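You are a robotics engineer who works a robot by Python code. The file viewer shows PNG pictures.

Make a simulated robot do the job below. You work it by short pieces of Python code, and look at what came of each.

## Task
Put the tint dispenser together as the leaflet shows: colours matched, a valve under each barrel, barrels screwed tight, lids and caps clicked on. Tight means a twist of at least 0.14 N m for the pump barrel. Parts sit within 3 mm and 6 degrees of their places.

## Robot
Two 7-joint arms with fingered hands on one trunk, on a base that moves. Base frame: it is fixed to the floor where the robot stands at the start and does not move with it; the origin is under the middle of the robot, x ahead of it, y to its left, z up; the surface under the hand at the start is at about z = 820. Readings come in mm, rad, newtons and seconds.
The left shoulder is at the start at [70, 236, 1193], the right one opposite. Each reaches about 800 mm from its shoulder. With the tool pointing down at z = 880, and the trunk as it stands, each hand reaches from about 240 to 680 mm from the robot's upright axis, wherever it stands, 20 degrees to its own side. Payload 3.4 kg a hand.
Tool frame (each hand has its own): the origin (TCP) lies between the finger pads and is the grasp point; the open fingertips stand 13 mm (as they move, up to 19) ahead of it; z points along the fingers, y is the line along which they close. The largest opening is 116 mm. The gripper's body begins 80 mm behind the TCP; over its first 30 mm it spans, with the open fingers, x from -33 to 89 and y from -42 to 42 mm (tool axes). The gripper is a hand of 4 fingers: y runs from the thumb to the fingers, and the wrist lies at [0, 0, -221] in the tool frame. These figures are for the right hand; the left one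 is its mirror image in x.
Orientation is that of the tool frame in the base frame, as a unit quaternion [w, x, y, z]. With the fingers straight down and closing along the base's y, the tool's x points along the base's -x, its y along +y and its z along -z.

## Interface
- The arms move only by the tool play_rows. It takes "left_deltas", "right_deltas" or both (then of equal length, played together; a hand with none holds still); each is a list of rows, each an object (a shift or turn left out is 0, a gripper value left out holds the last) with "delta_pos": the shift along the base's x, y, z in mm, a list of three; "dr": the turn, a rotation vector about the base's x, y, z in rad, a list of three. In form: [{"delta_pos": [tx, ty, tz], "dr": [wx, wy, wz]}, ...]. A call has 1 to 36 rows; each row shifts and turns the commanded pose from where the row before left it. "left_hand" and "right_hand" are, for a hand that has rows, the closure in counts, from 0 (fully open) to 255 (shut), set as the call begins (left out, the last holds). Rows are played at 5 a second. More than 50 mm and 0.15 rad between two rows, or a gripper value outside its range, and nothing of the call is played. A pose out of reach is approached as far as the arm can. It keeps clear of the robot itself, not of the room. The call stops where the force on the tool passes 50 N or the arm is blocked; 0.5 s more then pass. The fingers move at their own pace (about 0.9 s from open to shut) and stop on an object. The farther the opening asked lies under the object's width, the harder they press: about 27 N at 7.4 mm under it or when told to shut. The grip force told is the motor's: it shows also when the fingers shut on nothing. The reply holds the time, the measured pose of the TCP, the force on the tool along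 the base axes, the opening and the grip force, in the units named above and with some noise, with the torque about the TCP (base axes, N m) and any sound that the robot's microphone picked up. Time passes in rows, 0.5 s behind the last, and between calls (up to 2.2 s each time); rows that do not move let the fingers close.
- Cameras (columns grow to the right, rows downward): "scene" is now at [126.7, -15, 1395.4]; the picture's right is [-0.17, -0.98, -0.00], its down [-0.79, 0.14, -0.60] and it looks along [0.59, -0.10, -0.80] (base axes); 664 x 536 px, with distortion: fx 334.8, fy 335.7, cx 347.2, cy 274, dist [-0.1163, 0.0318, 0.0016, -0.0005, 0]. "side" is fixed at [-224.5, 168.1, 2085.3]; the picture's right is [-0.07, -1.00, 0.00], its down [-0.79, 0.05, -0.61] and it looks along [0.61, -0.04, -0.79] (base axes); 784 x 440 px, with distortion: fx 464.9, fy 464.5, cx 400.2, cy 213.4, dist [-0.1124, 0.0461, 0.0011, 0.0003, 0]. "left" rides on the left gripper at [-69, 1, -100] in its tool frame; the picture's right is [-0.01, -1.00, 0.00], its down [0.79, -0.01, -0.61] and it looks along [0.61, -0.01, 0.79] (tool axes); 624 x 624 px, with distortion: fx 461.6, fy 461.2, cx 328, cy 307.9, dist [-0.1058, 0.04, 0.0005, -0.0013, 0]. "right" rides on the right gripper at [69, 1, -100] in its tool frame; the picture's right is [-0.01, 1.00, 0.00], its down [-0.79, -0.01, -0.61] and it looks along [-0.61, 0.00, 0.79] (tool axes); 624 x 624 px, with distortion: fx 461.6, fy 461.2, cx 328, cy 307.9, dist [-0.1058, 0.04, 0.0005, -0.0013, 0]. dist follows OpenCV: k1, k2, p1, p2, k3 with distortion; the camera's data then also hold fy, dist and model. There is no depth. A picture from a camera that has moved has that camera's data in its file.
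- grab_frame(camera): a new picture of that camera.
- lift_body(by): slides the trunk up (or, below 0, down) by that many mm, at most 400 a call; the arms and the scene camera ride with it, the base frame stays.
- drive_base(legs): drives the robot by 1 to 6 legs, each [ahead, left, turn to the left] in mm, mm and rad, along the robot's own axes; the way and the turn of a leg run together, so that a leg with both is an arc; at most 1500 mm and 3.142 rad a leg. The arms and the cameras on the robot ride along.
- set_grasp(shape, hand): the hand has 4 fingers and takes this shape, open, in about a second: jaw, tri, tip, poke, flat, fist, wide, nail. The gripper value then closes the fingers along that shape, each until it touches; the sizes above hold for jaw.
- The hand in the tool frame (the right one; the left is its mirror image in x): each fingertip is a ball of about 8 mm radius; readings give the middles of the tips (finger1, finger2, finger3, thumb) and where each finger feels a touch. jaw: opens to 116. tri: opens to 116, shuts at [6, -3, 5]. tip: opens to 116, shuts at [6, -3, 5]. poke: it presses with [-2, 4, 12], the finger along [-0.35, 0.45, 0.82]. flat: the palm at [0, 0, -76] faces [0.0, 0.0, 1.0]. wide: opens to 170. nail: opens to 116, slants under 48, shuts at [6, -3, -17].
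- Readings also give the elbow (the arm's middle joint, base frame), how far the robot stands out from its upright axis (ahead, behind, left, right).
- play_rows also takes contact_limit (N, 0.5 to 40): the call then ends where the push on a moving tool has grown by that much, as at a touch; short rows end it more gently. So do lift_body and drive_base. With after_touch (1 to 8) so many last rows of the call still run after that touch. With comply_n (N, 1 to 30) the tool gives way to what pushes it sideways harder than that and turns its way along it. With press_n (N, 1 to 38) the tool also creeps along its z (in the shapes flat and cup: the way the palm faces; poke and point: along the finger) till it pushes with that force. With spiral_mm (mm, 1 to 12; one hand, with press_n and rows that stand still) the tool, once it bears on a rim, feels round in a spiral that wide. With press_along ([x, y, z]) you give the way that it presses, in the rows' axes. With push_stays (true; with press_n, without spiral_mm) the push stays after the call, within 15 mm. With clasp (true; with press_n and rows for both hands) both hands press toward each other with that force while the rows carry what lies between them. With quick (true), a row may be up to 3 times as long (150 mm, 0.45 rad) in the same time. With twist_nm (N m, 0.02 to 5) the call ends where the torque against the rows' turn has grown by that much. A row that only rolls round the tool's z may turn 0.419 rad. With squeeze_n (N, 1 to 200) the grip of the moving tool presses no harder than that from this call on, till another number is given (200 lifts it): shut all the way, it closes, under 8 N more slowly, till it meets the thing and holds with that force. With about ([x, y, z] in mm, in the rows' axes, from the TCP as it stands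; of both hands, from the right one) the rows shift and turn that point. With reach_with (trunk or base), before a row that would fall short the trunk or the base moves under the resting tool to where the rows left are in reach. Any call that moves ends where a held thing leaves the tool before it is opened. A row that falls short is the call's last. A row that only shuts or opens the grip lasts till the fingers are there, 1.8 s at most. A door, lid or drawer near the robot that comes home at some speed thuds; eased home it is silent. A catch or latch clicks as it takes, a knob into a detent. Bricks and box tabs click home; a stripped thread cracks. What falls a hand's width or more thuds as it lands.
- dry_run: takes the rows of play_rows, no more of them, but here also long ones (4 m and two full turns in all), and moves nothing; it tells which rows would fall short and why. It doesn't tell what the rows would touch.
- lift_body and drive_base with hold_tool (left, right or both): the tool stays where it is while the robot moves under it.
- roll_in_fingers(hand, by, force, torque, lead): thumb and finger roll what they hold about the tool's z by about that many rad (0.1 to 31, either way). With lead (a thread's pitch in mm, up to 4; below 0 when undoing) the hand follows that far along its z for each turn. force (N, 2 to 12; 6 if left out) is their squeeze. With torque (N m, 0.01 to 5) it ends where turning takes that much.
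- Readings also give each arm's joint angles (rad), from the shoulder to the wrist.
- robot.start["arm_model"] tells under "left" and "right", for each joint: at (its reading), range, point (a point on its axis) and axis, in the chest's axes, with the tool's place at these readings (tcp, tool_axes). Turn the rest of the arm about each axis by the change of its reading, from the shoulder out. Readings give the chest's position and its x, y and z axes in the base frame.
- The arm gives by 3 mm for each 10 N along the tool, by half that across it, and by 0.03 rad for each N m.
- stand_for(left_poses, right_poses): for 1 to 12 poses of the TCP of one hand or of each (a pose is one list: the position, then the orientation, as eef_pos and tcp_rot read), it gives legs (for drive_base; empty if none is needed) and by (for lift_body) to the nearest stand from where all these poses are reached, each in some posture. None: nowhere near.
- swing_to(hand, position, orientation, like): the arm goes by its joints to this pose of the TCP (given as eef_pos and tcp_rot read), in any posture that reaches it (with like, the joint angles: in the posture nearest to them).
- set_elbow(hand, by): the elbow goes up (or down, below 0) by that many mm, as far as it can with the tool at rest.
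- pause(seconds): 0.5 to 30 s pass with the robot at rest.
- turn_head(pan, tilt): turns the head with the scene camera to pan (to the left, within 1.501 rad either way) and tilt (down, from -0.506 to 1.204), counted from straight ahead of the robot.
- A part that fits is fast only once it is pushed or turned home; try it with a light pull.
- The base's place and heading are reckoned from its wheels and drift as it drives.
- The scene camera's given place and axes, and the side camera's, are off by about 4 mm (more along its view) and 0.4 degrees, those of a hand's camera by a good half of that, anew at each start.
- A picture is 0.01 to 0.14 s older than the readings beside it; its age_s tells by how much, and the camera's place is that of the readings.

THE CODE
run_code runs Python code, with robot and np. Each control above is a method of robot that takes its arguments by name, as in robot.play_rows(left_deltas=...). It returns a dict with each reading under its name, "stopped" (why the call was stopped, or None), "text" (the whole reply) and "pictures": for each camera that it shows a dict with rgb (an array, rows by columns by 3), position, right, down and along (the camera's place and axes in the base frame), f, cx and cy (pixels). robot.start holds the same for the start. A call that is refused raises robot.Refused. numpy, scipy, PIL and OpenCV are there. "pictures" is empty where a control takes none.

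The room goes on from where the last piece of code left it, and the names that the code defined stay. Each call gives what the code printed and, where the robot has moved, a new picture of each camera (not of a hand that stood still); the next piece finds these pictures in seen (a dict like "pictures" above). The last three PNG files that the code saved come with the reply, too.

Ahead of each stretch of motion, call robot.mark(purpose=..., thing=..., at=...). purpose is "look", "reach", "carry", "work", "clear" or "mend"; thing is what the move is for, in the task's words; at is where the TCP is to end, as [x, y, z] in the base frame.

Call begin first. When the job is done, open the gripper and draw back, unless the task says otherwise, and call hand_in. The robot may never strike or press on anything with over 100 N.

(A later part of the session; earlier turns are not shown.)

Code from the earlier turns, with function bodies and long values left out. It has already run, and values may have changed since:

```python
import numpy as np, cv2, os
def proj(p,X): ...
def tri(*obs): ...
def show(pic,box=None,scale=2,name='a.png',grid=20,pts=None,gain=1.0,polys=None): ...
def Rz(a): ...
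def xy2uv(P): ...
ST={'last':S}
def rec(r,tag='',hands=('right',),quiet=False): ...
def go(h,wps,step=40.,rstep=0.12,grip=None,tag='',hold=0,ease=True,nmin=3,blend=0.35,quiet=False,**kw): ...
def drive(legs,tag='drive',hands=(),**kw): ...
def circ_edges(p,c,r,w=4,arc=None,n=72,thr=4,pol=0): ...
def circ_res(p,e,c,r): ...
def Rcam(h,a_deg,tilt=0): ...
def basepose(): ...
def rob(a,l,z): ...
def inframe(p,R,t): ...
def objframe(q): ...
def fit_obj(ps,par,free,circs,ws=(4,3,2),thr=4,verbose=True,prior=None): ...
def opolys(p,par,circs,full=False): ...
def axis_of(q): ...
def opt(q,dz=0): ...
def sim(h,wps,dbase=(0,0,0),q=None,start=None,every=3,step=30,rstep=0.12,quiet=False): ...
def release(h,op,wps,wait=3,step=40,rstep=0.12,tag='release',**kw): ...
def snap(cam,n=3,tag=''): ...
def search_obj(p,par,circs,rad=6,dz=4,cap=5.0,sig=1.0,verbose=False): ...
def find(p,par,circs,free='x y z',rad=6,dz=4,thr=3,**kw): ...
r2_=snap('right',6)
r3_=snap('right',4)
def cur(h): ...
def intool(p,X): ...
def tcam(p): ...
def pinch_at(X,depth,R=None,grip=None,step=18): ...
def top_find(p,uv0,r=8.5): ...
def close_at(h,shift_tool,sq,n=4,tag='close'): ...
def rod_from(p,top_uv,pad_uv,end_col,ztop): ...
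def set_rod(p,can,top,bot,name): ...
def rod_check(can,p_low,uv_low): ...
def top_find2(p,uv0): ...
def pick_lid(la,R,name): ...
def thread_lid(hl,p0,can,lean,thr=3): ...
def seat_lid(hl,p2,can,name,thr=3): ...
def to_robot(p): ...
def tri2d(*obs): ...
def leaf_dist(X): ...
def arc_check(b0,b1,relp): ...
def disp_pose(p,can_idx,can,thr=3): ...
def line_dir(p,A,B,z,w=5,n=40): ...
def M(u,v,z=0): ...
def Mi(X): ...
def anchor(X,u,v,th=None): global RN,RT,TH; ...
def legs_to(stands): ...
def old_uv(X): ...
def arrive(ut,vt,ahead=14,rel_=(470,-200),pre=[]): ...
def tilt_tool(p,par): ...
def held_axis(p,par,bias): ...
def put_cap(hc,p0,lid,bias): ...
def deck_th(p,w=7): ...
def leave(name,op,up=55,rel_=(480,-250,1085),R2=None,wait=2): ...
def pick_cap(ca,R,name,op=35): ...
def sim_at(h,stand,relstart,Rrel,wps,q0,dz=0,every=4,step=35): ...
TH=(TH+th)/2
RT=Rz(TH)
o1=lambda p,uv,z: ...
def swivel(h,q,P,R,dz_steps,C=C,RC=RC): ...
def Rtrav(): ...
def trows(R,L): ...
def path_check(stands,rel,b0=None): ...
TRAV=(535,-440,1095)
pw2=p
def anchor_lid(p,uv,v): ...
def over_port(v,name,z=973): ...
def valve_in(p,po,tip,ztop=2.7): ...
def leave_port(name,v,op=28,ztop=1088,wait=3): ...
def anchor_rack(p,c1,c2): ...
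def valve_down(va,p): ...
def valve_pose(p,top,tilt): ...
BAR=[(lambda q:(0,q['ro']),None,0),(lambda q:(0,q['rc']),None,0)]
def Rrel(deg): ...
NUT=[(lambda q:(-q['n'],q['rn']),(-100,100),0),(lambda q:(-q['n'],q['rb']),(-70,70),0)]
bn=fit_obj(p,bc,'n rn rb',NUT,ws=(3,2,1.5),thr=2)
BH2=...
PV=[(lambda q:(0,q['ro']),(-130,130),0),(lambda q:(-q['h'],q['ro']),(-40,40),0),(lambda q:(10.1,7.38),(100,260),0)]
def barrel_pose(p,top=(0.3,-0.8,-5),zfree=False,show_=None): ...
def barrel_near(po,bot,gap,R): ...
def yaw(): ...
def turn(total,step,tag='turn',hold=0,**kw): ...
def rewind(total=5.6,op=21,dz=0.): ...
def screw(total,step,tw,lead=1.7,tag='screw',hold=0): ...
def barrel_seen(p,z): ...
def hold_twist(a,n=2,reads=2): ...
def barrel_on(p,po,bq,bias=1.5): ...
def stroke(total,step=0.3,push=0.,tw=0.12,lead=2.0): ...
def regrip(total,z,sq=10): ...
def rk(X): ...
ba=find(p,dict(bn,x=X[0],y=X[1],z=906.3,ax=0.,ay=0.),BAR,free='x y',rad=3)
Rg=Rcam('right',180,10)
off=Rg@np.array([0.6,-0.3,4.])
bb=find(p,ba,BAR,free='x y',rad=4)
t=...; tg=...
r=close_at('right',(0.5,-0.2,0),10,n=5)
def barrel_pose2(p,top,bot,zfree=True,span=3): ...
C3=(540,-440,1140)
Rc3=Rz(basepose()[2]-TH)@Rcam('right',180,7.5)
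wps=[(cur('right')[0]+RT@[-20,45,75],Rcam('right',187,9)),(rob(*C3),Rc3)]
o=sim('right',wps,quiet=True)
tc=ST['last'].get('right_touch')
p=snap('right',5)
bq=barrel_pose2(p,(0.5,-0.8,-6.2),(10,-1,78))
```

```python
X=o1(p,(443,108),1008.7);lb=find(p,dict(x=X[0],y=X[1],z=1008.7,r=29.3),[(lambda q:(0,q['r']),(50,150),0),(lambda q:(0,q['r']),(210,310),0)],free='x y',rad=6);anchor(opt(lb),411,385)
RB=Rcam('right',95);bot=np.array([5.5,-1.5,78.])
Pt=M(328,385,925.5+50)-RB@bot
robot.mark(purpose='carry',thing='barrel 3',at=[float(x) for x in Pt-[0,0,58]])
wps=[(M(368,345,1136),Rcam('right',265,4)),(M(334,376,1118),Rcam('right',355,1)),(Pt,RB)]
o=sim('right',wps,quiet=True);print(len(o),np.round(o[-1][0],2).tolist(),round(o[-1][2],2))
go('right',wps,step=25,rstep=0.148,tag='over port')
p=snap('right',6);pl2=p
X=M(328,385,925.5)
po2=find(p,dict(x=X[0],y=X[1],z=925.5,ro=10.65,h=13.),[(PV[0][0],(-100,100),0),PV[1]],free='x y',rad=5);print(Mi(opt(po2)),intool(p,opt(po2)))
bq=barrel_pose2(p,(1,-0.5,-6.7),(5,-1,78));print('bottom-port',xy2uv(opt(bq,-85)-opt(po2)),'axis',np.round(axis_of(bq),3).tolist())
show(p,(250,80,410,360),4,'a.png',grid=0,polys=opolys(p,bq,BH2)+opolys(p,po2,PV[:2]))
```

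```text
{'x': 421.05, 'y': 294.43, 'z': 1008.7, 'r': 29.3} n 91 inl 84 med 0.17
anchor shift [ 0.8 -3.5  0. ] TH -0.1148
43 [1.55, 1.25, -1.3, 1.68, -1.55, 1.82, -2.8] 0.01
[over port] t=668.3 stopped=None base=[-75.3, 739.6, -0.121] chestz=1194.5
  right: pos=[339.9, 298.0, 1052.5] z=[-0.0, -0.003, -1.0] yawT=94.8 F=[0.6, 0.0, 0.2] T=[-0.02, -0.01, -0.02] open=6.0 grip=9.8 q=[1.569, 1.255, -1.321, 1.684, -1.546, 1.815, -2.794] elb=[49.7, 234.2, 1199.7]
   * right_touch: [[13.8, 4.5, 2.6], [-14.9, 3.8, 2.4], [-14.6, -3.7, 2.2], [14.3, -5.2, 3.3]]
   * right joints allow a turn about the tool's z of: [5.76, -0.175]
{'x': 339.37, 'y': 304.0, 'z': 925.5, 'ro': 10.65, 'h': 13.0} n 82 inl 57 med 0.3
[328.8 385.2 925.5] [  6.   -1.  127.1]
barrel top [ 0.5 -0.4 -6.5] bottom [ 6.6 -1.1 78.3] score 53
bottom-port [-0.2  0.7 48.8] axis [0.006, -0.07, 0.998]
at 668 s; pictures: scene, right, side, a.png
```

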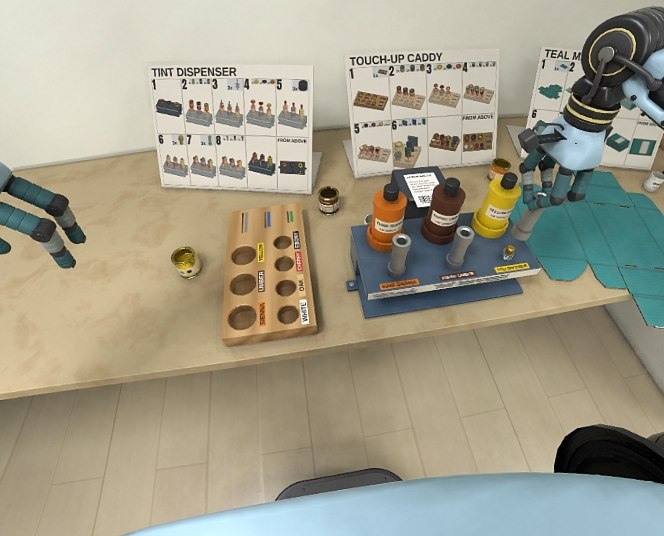

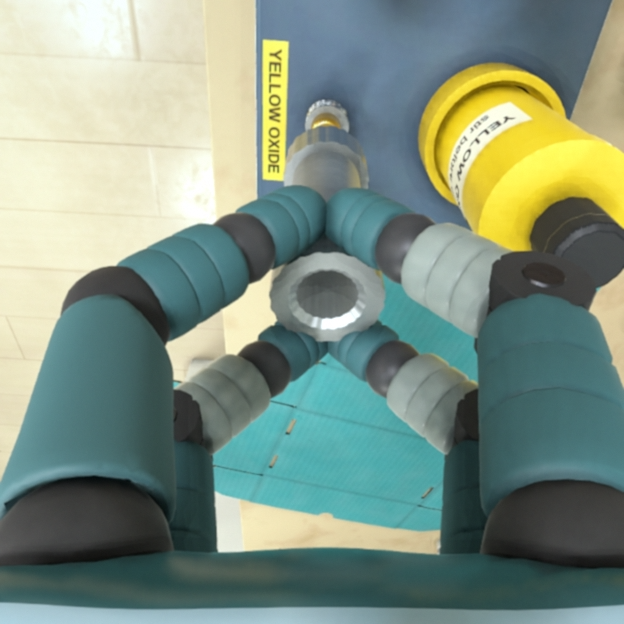

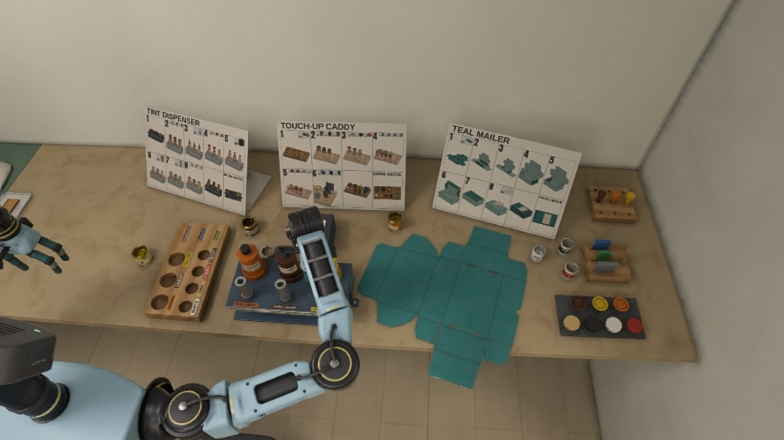

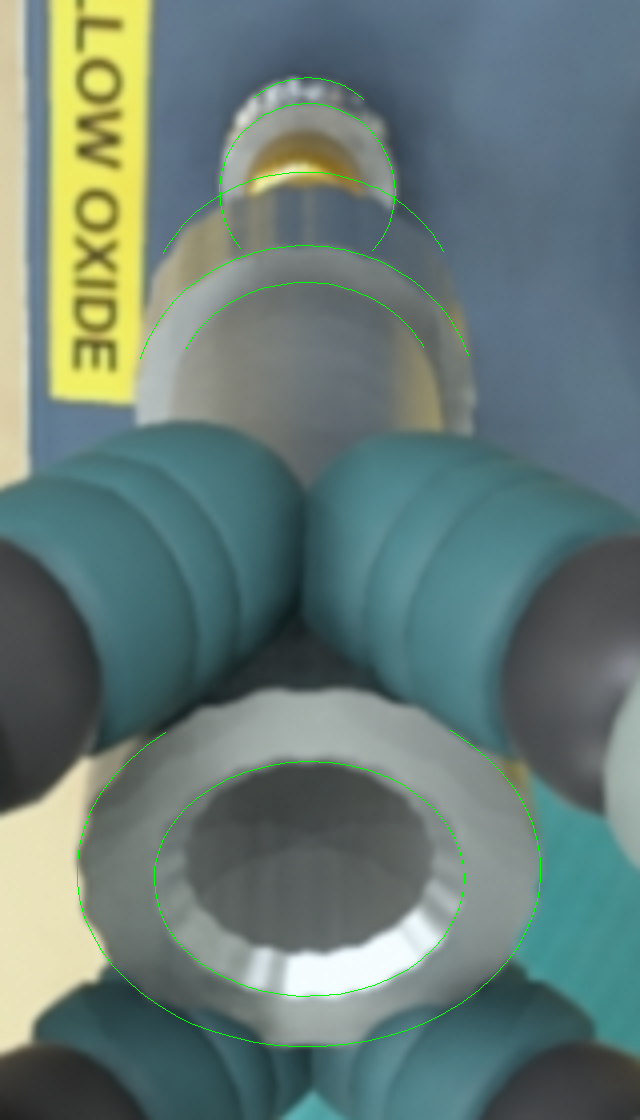

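```python
def barrel_on(p,po,bq,bias=1.5,lim=4.5):
    P,R=cur('right');b=opt(bq,-85);gap=b[2]-opt(po)[2]
    e=(opt(po)+bias*R[:,0]-b)*[1,1,0];f=(opt(po)-P)*[1,1,0]-e;print('e',e,'then',f)
    n=int(np.ceil((gap-14)/16))
    rec(robot.play_rows(right_deltas=[{'delta_pos':[float(x) for x in (e-[0,0,gap-14])/n]}]*n),'near')
    rows=[{'delta_pos':[0,0,-4.]}]*3+[{'delta_pos':[0,0,-2.5]}]*2+[{'delta_pos':[float(f[0])/3,float(f[1])/3,-1.2]}]*3+[{'delta_pos':[0,0,-1.5]}]*5
    r=rec(robot.play_rows(right_deltas=rows,contact_limit=lim),'set on')
    p=snap('right',6);q=barrel_pose2(p,(1.3,-0.7,-7),(3,-0.7,78),span=2);print('bottom-port',xy2uv(opt(q,-85)-opt(po)),'axis',np.round(axis_of(q),3).tolist(),'tcp-port',xy2uv(p['tool'][0]-opt(po)))
    show(p,(250,100,410,360),4,'a.png',grid=0,polys=opolys(p,q,BH2));return p,q
p,bq=barrel_on(p,po2,bq);pl3=p
```

```text
e [ 0.1  0.8 -0. ] then [-0.9  5.   0. ]
[near] t=669.6 stopped=None base=[-75.3, 739.6, -0.12] chestz=1194.5
  right: pos=[339.3, 300.3, 1017.7] z=[-0.0, -0.003, -1.0] yawT=94.6 F=[-0.9, -0.4, -0.5] T=[-0.01, -0.02, 0.02] open=6.0 grip=9.9 q=[1.501, 1.276, -1.347, 1.716, -1.571, 1.728, -2.789] elb=[44.5, 235.8, 1192.8]
   * right_touch: [[14.5, 4.3, 3.0], [-14.3, 3.9, 2.0], [-14.8, -2.7, 2.3], [14.5, -6.7, 2.4]]
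   * right joints allow a turn about the tool's z of: [5.76, -0.175]
[set on] t=672.5 stopped=stopped in row 12 (right hand): the force on the tool changed by as much as was asked; the commanded pose now lies on the row's line, as far along as the tool got base=[-75.3, 739.6, -0.121] chestz=1195.4
  right: pos=[339.9, 304.4, 995.8] z=[0.003, -0.009, -1.0] yawT=94.8 F=[-0.6, -1.8, 0.6] T=[-0.09, 0.0, 0.01] open=5.9 grip=10.9 q=[1.485, 1.279, -1.401, 1.74, -1.59, 1.663, -2.77] elb=[42.9, 231.7, 1192.7]
   * right_touch: [[14.1, 3.9, 4.0], [-14.6, 2.9, 2.0], [-16.0, -3.4, 2.2], [15.6, -6.0, 3.5]]
   * right joints allow a turn about the tool's z of: [5.76, -0.175]
   * stopped in row 12 (right hand): the force on the tool changed by as much as was asked; the commanded pose now lies on the row's line, as far along as the tool got
barrel top [ 0.8 -0.4 -6.5] bottom [ 2.4 -0.5 78.5] score 58
bottom-port [-0.   1.6 -8.3] axis [-0.002, -0.01, 1.0] tcp-port [ 0.5 -0.  70.2]
at 672 s; pictures: scene, right, side, a.png
```

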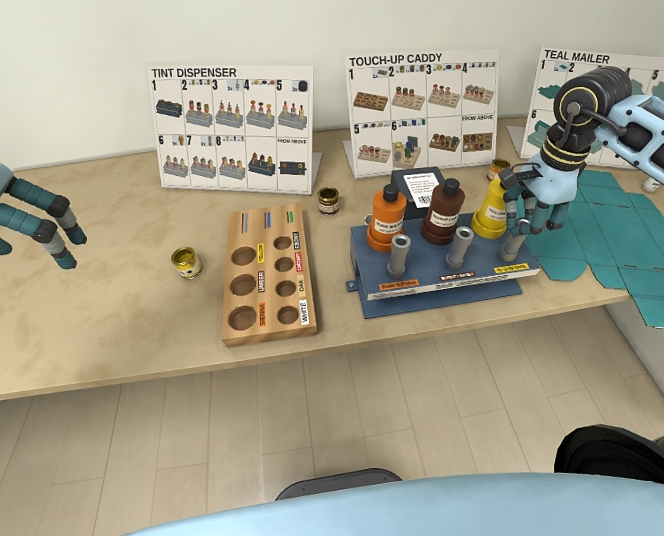

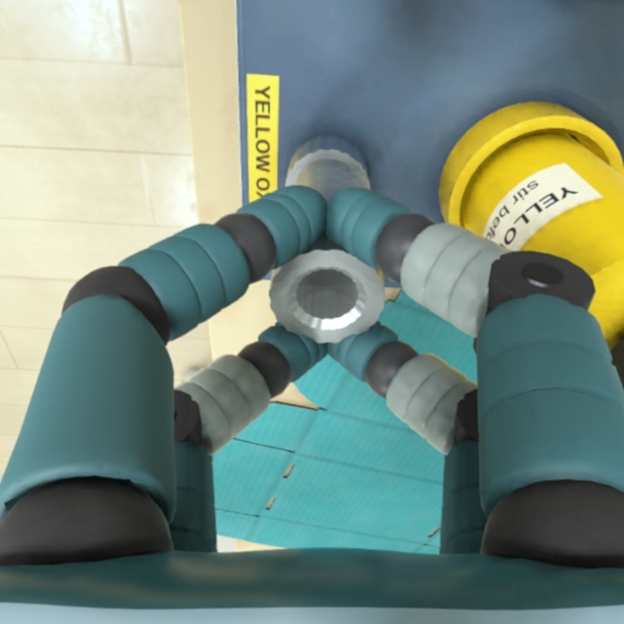

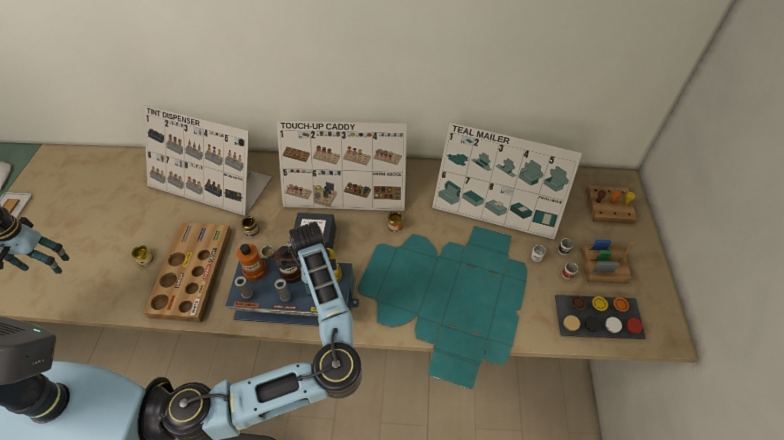

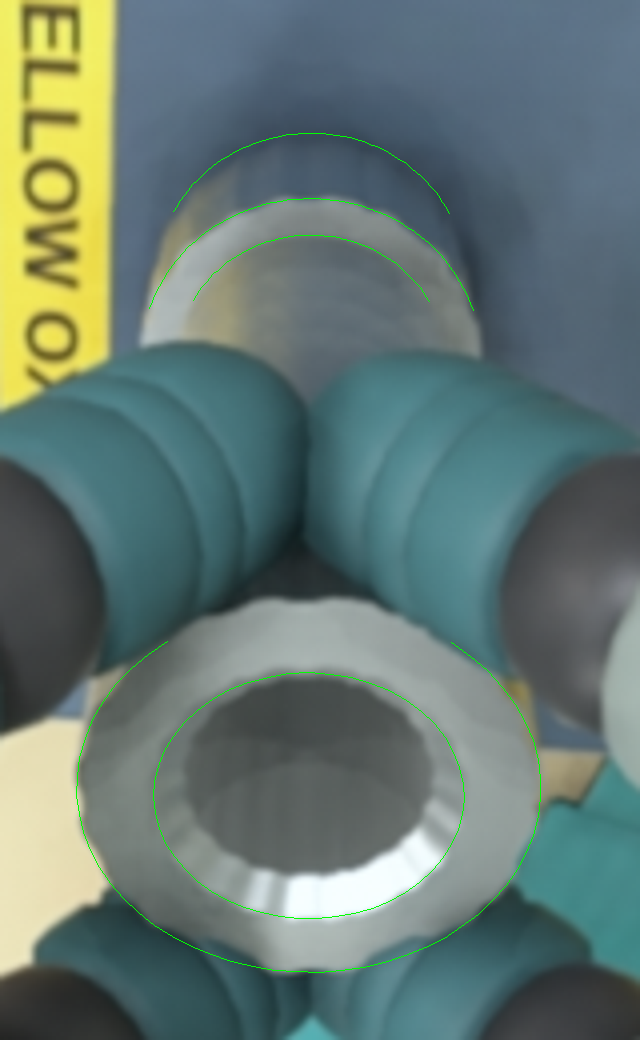

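```python
robot.mark(purpose='work',thing='barrel 3',at=[float(x) for x in cur('right')[0]-[0,0,6]])
po3=po2
r=stroke(5.6,push=1.0)
if not r['stopped']:
    q=regrip(5.6,1001.)
    r=stroke(5.6)
if not r['stopped']:
    q=regrip(5.6,999.5)
    r=stroke(5.6)
p=snap('right',6);pl4=p
q=barrel_pose(p,top=(1.5,-0.5,-7),zfree=True);print(round(p['tool'][0][2],1),round(opt(q)[2],1))
```

```text
[stroke] t=677.3 stopped=None base=[-75.2, 739.6, -0.121] chestz=1197.9
  right: pos=[338.2, 305.0, 994.0] z=[-0.001, -0.002, -1.0] yawT=134.1 F=[2.7, -3.4, 3.4] T=[-0.06, -0.06, 0.02] open=5.8 grip=9.7 q=[1.398, 1.278, -1.311, 1.74, -1.607, 1.672, 2.822] elb=[44.5, 232.6, 1188.6]
   * right_touch: [[13.8, 3.8, 2.4], [-14.2, 4.2, 1.3], [-13.2, -2.7, 2.6], [14.6, -4.5, 2.6]]
   * right joints allow a turn about the tool's z of: [0.175, -5.76]
turned deg 320.7
[wind back] t=682.6 stopped=None base=[-75.3, 739.6, -0.12] chestz=1196.9
  right: pos=[338.3, 306.0, 992.3] z=[-0.0, -0.003, -1.0] yawT=95.1 F=[-0.2, 0.6, 0.0] T=[0.01, 0.04, 0.01] open=20.9 grip=0.0 q=[1.381, 1.278, -1.292, 1.744, -1.611, 1.676, -2.777] elb=[41.6, 232.0, 1189.0]
   * right joints allow a turn about the tool's z of: [5.76, -0.175]
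barrel top in tool [ 0.5  0.5 -8.5] map [ 328.8  386.6 1001.3]
[close] t=684.0 stopped=None base=[-75.3, 739.6, -0.12] chestz=1196.9
  right: pos=[339.3, 304.3, 994.9] z=[-0.003, -0.006, -1.0] yawT=95.0 F=[-0.9, 0.0, -0.8] T=[0.01, 0.0, -0.02] open=3.3 grip=7.2 q=[1.384, 1.276, -1.29, 1.74, -1.611, 1.681, -2.775] elb=[41.6, 232.0, 1189.0]
   * left_mean force: [0.23, 0.27, -0.19]
   * right_mean force: [0.24, -0.2, -0.3]
   * right_touch: [[13.7, 4.0, 3.5], [-12.6, 8.1, 4.7], [-13.5, -6.8, 3.7], [15.0, -2.5, 3.4]]
   * right joints allow a turn about the tool's z of: [5.76, -0.175]
[stroke] t=688.9 stopped=None base=[-75.3, 739.6, -0.121] chestz=1197.7
  right: pos=[338.9, 304.1, 991.2] z=[-0.001, -0.002, -1.0] yawT=134.2 F=[-1.6, -1.1, -0.4] T=[-0.05, -0.03, 0.06] open=3.4 grip=10.0 q=[1.375, 1.274, -1.286, 1.738, -1.613, 1.677, 2.822] elb=[45.2, 233.7, 1184.2]
   * right_touch: [[14.6, 3.4, 2.9], [-13.8, 6.2, 4.1], [-14.3, -5.5, 3.8], -]
   * right joints allow a turn about the tool's z of: [0.175, -5.76]
turned deg 320.8
[wind back] t=693.4 stopped=None base=[-75.3, 739.6, -0.12] chestz=1198.6
  right: pos=[339.1, 305.9, 993.2] z=[-0.0, -0.003, -1.0] yawT=95.0 F=[-0.1, 0.0, 0.9] T=[0.0, 0.02, 0.03] open=22.0 grip=0.1 q=[1.417, 1.279, -1.333, 1.74, -1.602, 1.665, -2.775] elb=[40.8, 234.2, 1190.5]
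   * right joints allow a turn about the tool's z of: [5.76, -0.175]
barrel top in tool [ 0.5 -0.2 -6.5] map [328.8 386.6 999.9]
[close] t=695.5 stopped=None base=[-75.3, 739.6, -0.121] chestz=1198.6
  right: pos=[339.0, 303.6, 991.3] z=[0.0, 0.0, -1.0] yawT=95.0 F=[-0.9, -1.4, 0.0] T=[-0.02, 0.0, -0.02] open=0.6 grip=7.4 q=[1.415, 1.279, -1.335, 1.74, -1.604, 1.663, -2.773] elb=[40.8, 234.2, 1190.5]
   * left_mean force: [0.04, 0.02, -0.01]
   * right_mean force: [-1.21, -0.57, 0.32]
   * right_touch: [[13.8, 4.5, 4.0], [-13.8, 5.6, 3.7], [-13.7, -4.6, 5.3], [14.9, -3.3, 3.9]]
   * right joints allow a turn about the tool's z of: [5.76, -0.175]
[stroke] t=700.5 stopped=None base=[-75.3, 739.7, -0.12] chestz=1199.5
  right: pos=[339.1, 304.1, 991.1] z=[0.0, -0.004, -1.0] yawT=134.3 F=[-1.2, 0.7, 0.1] T=[-0.04, -0.02, -0.01] open=0.2 grip=7.3 q=[1.325, 1.272, -1.239, 1.742, -1.632, 1.677, 2.82] elb=[43.4, 233.3, 1182.9]
   * right_touch: [[14.2, 4.6, 3.8], [-13.9, 6.1, 4.9], [-14.3, -5.3, 4.6], [13.8, -4.5, 2.1]]
   * right joints allow a turn about the tool's z of: [0.175, -5.76]
turned deg 320.7
barrel top [-0.2 -0.3 -5.8] bottom [ 1.7 -0.1 79.2] score 65
991.2 997.0
at 701 s; pictures: scene, right, side
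```

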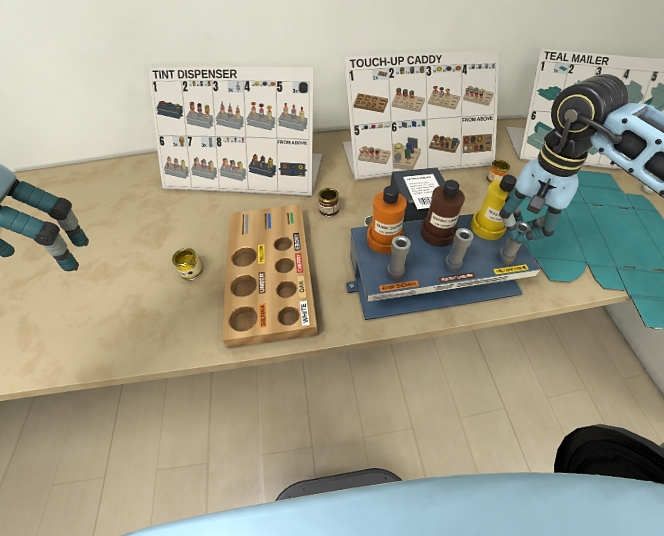

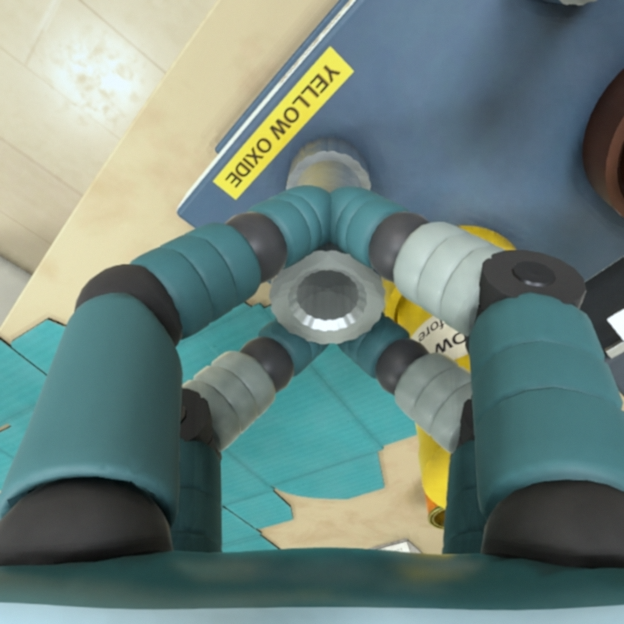

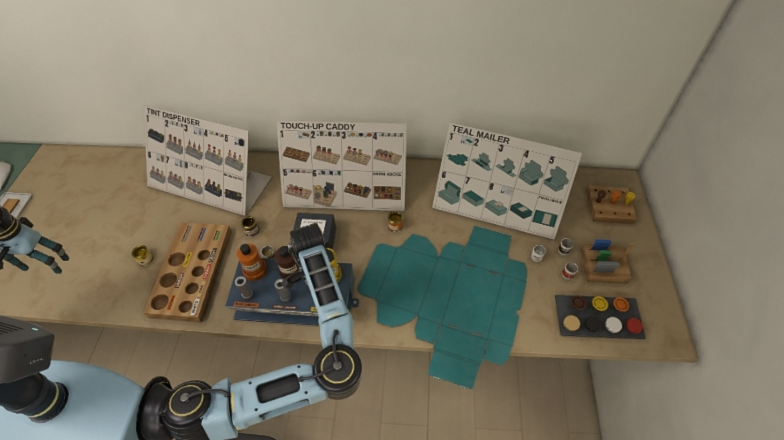

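```python
q=regrip(3.5,998.5,sq=11)
r=screw(3.3,0.12,0.1,lead=1.5)
if r['stopped'] and 'torque' in r['stopped']:
    r=screw(0.6,0.04,0.2,lead=0,tag='tighten')
    print([l for l in r['text'].split('\n') if 'heard' in l])
p=snap('right',6);pl5=p
q=barrel_pose(p,top=(1.5,-0.5,-7),zfree=True);print(round(p['tool'][0][2],1),round(opt(q)[2],1))
```

```text
[wind back] t=704.0 stopped=None base=[-75.3, 739.6, -0.121] chestz=1197.0
  right: pos=[339.0, 304.4, 991.5] z=[-0.004, -0.001, -1.0] yawT=-25.4 F=[-0.2, -0.2, 0.0] T=[-0.02, -0.02, -0.01] open=20.1 grip=0.1 q=[1.377, 1.276, -1.295, 1.737, -1.613, 1.67, -0.677] elb=[41.7, 230.6, 1184.4]
   * right joints allow a turn about the tool's z of: [3.665, -2.269]
barrel top in tool [ 1.7  0.6 -6.7] map [329.7 384.3 998.6]
[close] t=705.5 stopped=None base=[-75.3, 739.6, -0.121] chestz=1197.0
  right: pos=[339.7, 304.8, 990.3] z=[-0.004, -0.001, -1.0] yawT=-25.4 F=[0.5, -1.2, 0.5] T=[-0.01, 0.02, 0.03] open=3.4 grip=7.7 q=[1.375, 1.276, -1.295, 1.738, -1.613, 1.667, -0.677] elb=[41.7, 230.6, 1184.4]
   * left_mean force: [0.14, 0.23, -0.12]
   * right_mean force: [0.42, -0.08, 0.06]
   * right_touch: [[13.4, 6.4, 3.2], [-12.7, 6.4, 2.2], [-12.9, -6.5, 4.4], [13.7, -4.7, 2.3]]
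   * right joints allow a turn about the tool's z of: [3.665, -2.269]
[screw] t=709.8 stopped=stopped in row 19 (right hand): the torque grew by the amount asked; the commanded pose is now the measured one base=[-75.3, 739.6, -0.121] chestz=1196.7
  right: pos=[339.7, 304.9, 989.9] z=[-0.003, 0.003, -1.0] yawT=-143.4 F=[0.0, -2.3, -0.1] T=[-0.02, 0.02, 0.01] open=0.0 grip=11.3 q=[1.365, 1.276, -1.283, 1.737, -1.611, 1.672, 1.379] elb=[41.8, 232.8, 1182.4]
   * right_touch: [[15.2, 6.2, 3.7], [-13.4, 3.9, 3.2], [-13.9, -4.4, 3.6], [16.2, -1.2, 3.8]]
   * right joints allow a turn about the tool's z of: [1.571, -4.363]
   * stopped in row 19 (right hand): the torque grew by the amount asked; the commanded pose is now the measured one
turned deg 118.0
[tighten] t=711.9 stopped=stopped in row 5 (right hand): the torque grew by the amount asked; the commanded pose is now the measured one base=[-75.3, 739.7, -0.121] chestz=1196.7
  right: pos=[339.5, 305.1, 989.9] z=[-0.007, 0.003, -1.0] yawT=-151.7 F=[1.0, 0.2, 0.0] T=[-0.01, 0.02, 0.21] open=0.0 grip=11.4 q=[1.36, 1.274, -1.276, 1.733, -1.613, 1.676, 1.524] elb=[42.0, 234.1, 1185.6]
   * right_touch: [[15.3, 5.0, 4.2], [-13.8, 4.4, 2.9], [-14.3, -5.6, 3.5], [15.6, -2.1, 3.9]]
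   * right joints allow a turn about the tool's z of: [1.396, -4.538]
   * stopped in row 5 (right hand): the torque grew by the amount asked; the commanded pose is now the measured one
turned deg 8.3
[]
barrel top [ 1.3 -0.5 -7.2] bottom [ 1.4 -0.9 77.8] score 67
990.2 997.4
at 712 s; pictures: scene, right, side
```

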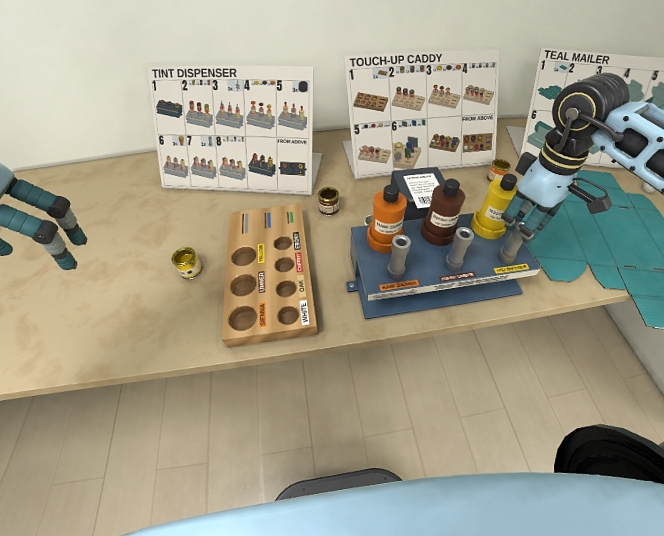

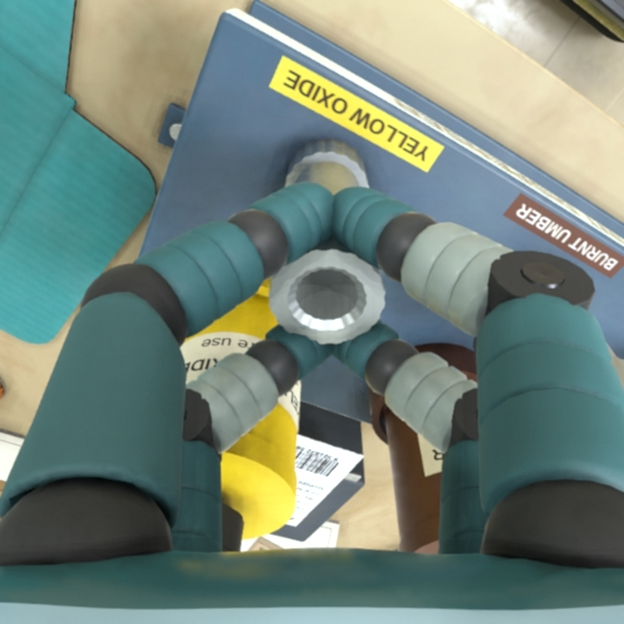

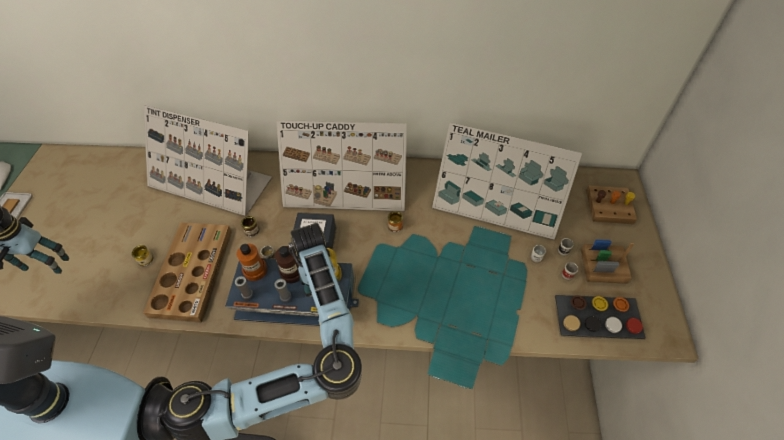

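```python
T=hold_twist(0.02,n=1)
```

```text
[twist] t=712.6 stopped=None base=[-75.3, 739.6, -0.12] chestz=1197.0
  right: pos=[339.5, 305.2, 989.9] z=[-0.007, 0.003, -1.0] yawT=-152.6 F=[2.4, -0.8, 0.1] T=[0.0, 0.02, 0.26] open=0.0 grip=11.4 q=[1.36, 1.274, -1.274, 1.735, -1.613, 1.677, 1.543] elb=[42.6, 232.4, 1182.8]
   * right_touch: [[15.5, 4.3, 4.9], [-14.1, 3.2, 2.6], [-14.6, -4.8, 2.3], [15.8, -2.0, 4.1]]
   * right joints allow a turn about the tool's z of: [1.396, -4.538]
Tz [0.26, 0.22, 0.24] mean 0.24 ['left_mean force: [0.02, -0.1, 0.03]', 'right_mean force: [2.64, -0.72, -0.17]']
at 714 s; pictures: scene, side
```

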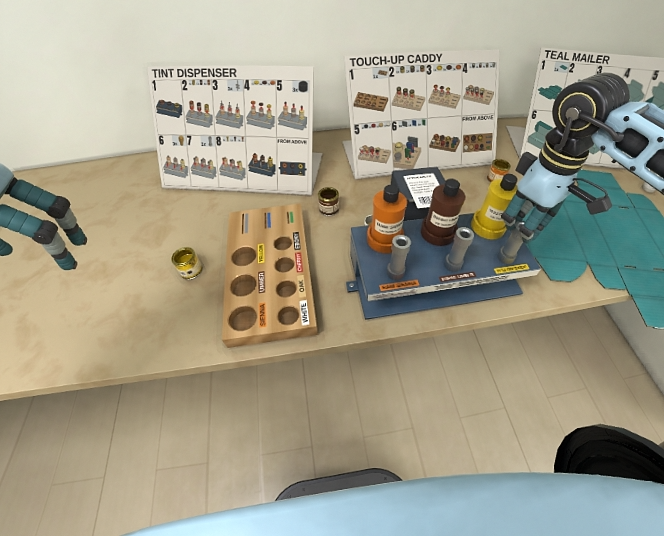

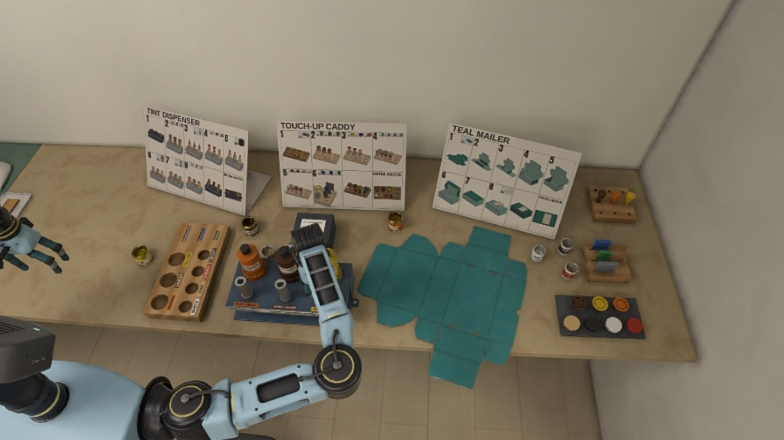

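```python
anchor(opt(po2),328,385)
P,R=cur('right')
wps=[(P+[0,0,30],R),(P+[0,0,88],Rcam('right',200)),(rob(*TRAV),Rtrav())]
robot.mark(purpose='clear',thing='barrel 3',at=[float(x) for x in rob(*TRAV)])
release('right',24,wps,wait=3,step=38,rstep=0.13)
s=snap('scene',5);show(s,(350,170,560,320),6,'b.png',grid=0)
path_check([(90,-110,0.06),(190,-183,0.25)],TRAV)
ST['thing']='orange plunger'
robot.mark(purpose='reach',thing='orange plunger',at=[float(x) for x in M(816,-542,887)])
drive(legs_to([(90,-110,0.06),(190,-183,0.25)]),hands=('right',))
p=snap('right',5);pm1=p
print(Mi(cur('right')[0]))
show(p,(0,0,624,300),2.2,'a.png',grid=20,pts=proj(p,np.array([M(797,-542,888),M(866.9,-470.3,848.7),M(867.3,-613.3,848.7)])))
```

```text
anchor shift [0.8 0.2 0. ] TH -0.1148
[release] t=717.5 stopped=None base=[-75.3, 739.6, -0.12] chestz=1197.0
  right: pos=[402.3, 238.5, 1095.3] z=[-0.0, -0.004, -1.0] yawT=179.2 F=[0.7, -0.7, -0.4] T=[0.01, 0.01, -0.01] open=25.0 grip=0.1 q=[1.6, 0.986, -1.196, 1.14, -1.733, 1.937, 1.709] elb=[113.9, 268.7, 1212.3]
   * right joints allow a turn about the tool's z of: [1.222, -4.712]
leaflet clearance 89 vmin -582 hand end [ 817.2 -477.  1095. ]
[drive] t=723.8 stopped=None base=[144.5, -245.5, 0.146] chestz=1197.4
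  right: pos=[737.1, -610.7, 1091.6] z=[-0.002, -0.0, -1.0] yawT=-165.9 F=[0.1, -0.5, 0.6] T=[0.0, 0.0, 0.02] open=25.0 grip=0.0 q=[1.599, 0.984, -1.197, 1.134, -1.733, 1.936, 1.705] elb=[447.5, -658.0, 1212.9]
[ 827.8 -478.6 1092.9]
at 724 s; pictures: scene, right, left, side, b.png, a.png
```

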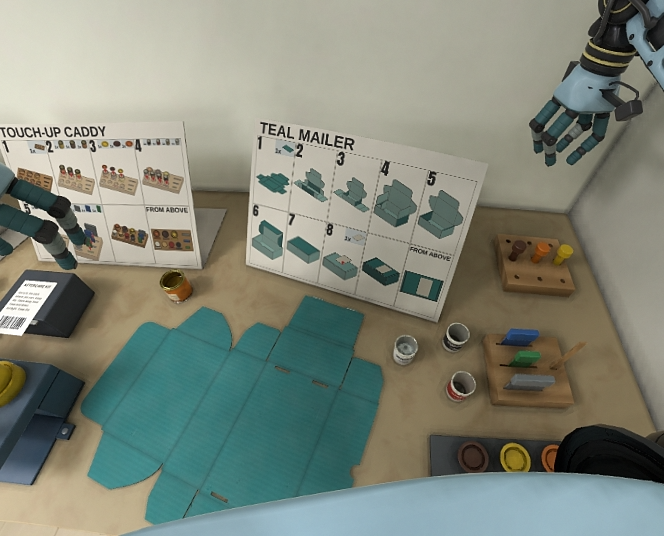

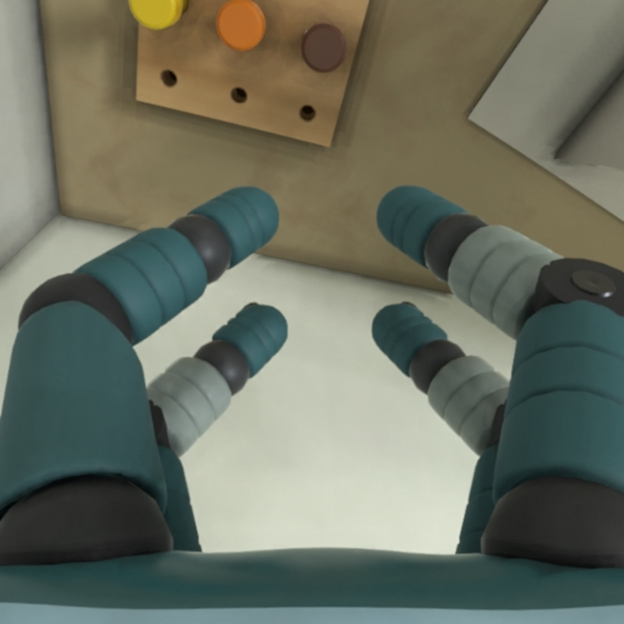

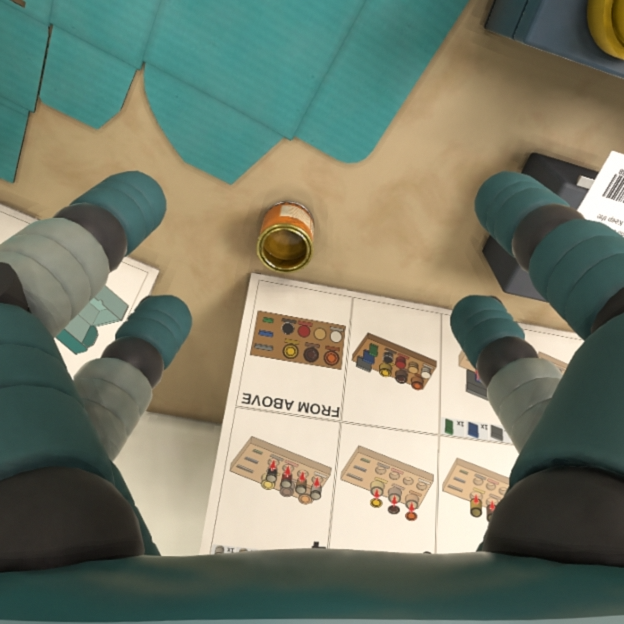

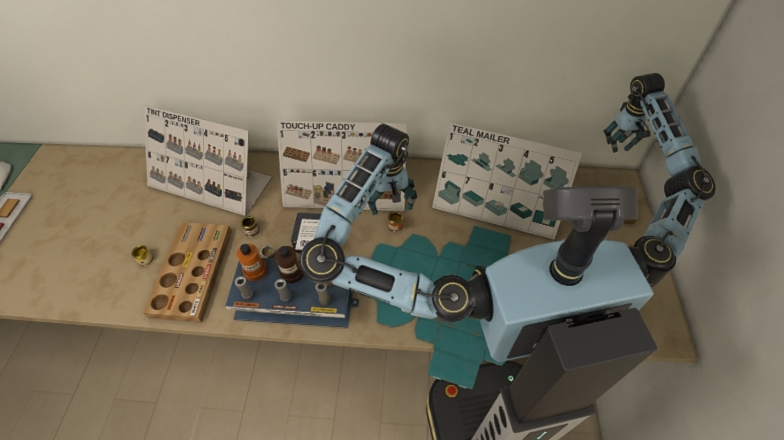

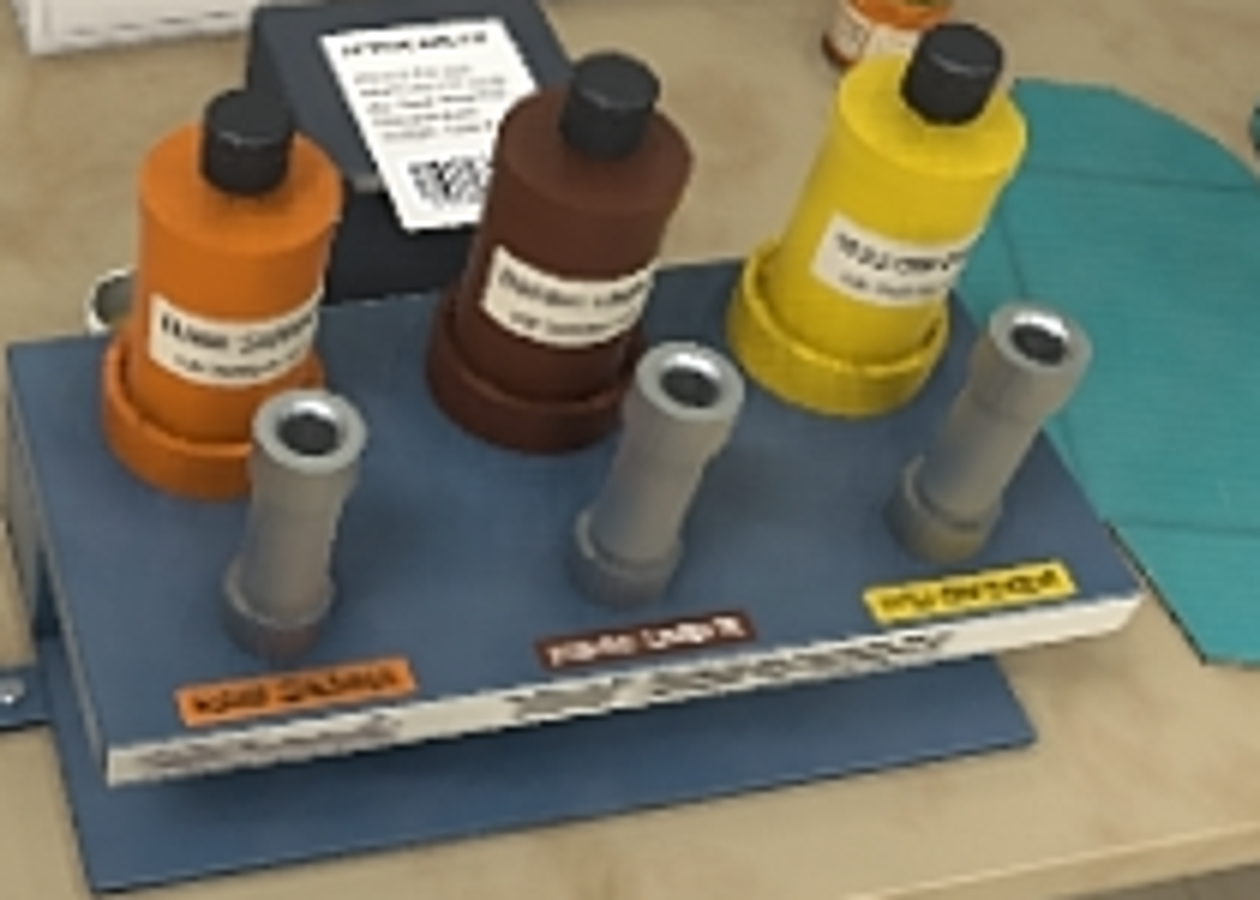

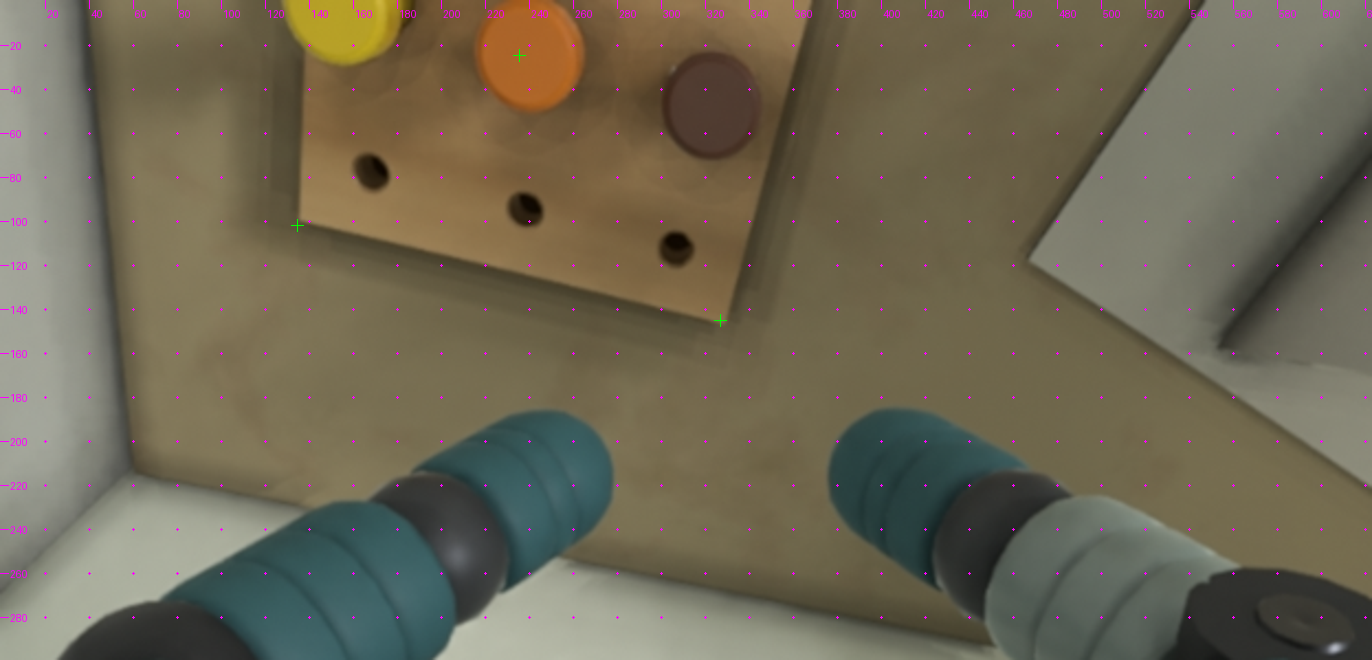

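```python
anchor_rack(p,(329.5,145.5),(135,100))
show(pw2,(0,0,624,120),2.4,'a.png',grid=20,gain=1.3)
show(r3_,(250,200,420,360),6,'b.png',grid=20,gain=1.5)
X,res=tri((r2_,(316,248)),(r3_,(327.5,297)));print('brown top (old stand)',X,res)
PH=[(lambda q:(0,q['r']),(90,270),0)]
for pp in (r2_,r3_):
    q=find(pp,dict(x=X[0],y=X[1],z=X[2],r=14.),PH,free='x y r',rad=3)
q=fit_obj([r2_,r3_],q,'x y z r',PH)
for uv in [(322.5,47),(240,23.5)]:
    X=o1(p,uv,q['z']);q1=find(p,dict(x=X[0],y=X[1],z=q['z'],r=14.),[(lambda q:(0,q['r']),None,0)],free='x y r',rad=3);print(Mi(opt(q1)))
```

```text
rack edge [ 866.7 -468.5  848.7] [ 866.  -613.   848.7]
anchor shift [-0.8  1.   0. ] TH -0.1148
base [ 198.1 -184.2    0. ]
brown top (old stand) [ 722.6 -592.2  899.1] [0.3 0.3]
{'x': 722.72, 'y': -592.29, 'z': 899.09, 'r': 12.85} n 45 inl 36 med 0.16
{'x': 722.01, 'y': -592.42, 'z': 899.09, 'r': 12.69} n 38 inl 37 med 0.22
{'x': 725.64, 'y': -592.92, 'z': 894.14, 'r': 13.14} n 88 inl 70 med 0.24
{'x': 704.95, 'y': -618.4, 'z': 894.14, 'r': 13.35} n 47 inl 47 med 0.12
[ 797.6 -490.5  894.1]
{'x': 697.45, 'y': -666.35, 'z': 894.14, 'r': 13.4} n 37 inl 32 med 0.2
[ 795.6 -539.   894.1]
at 724 s; pictures: a.png, b.png
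```

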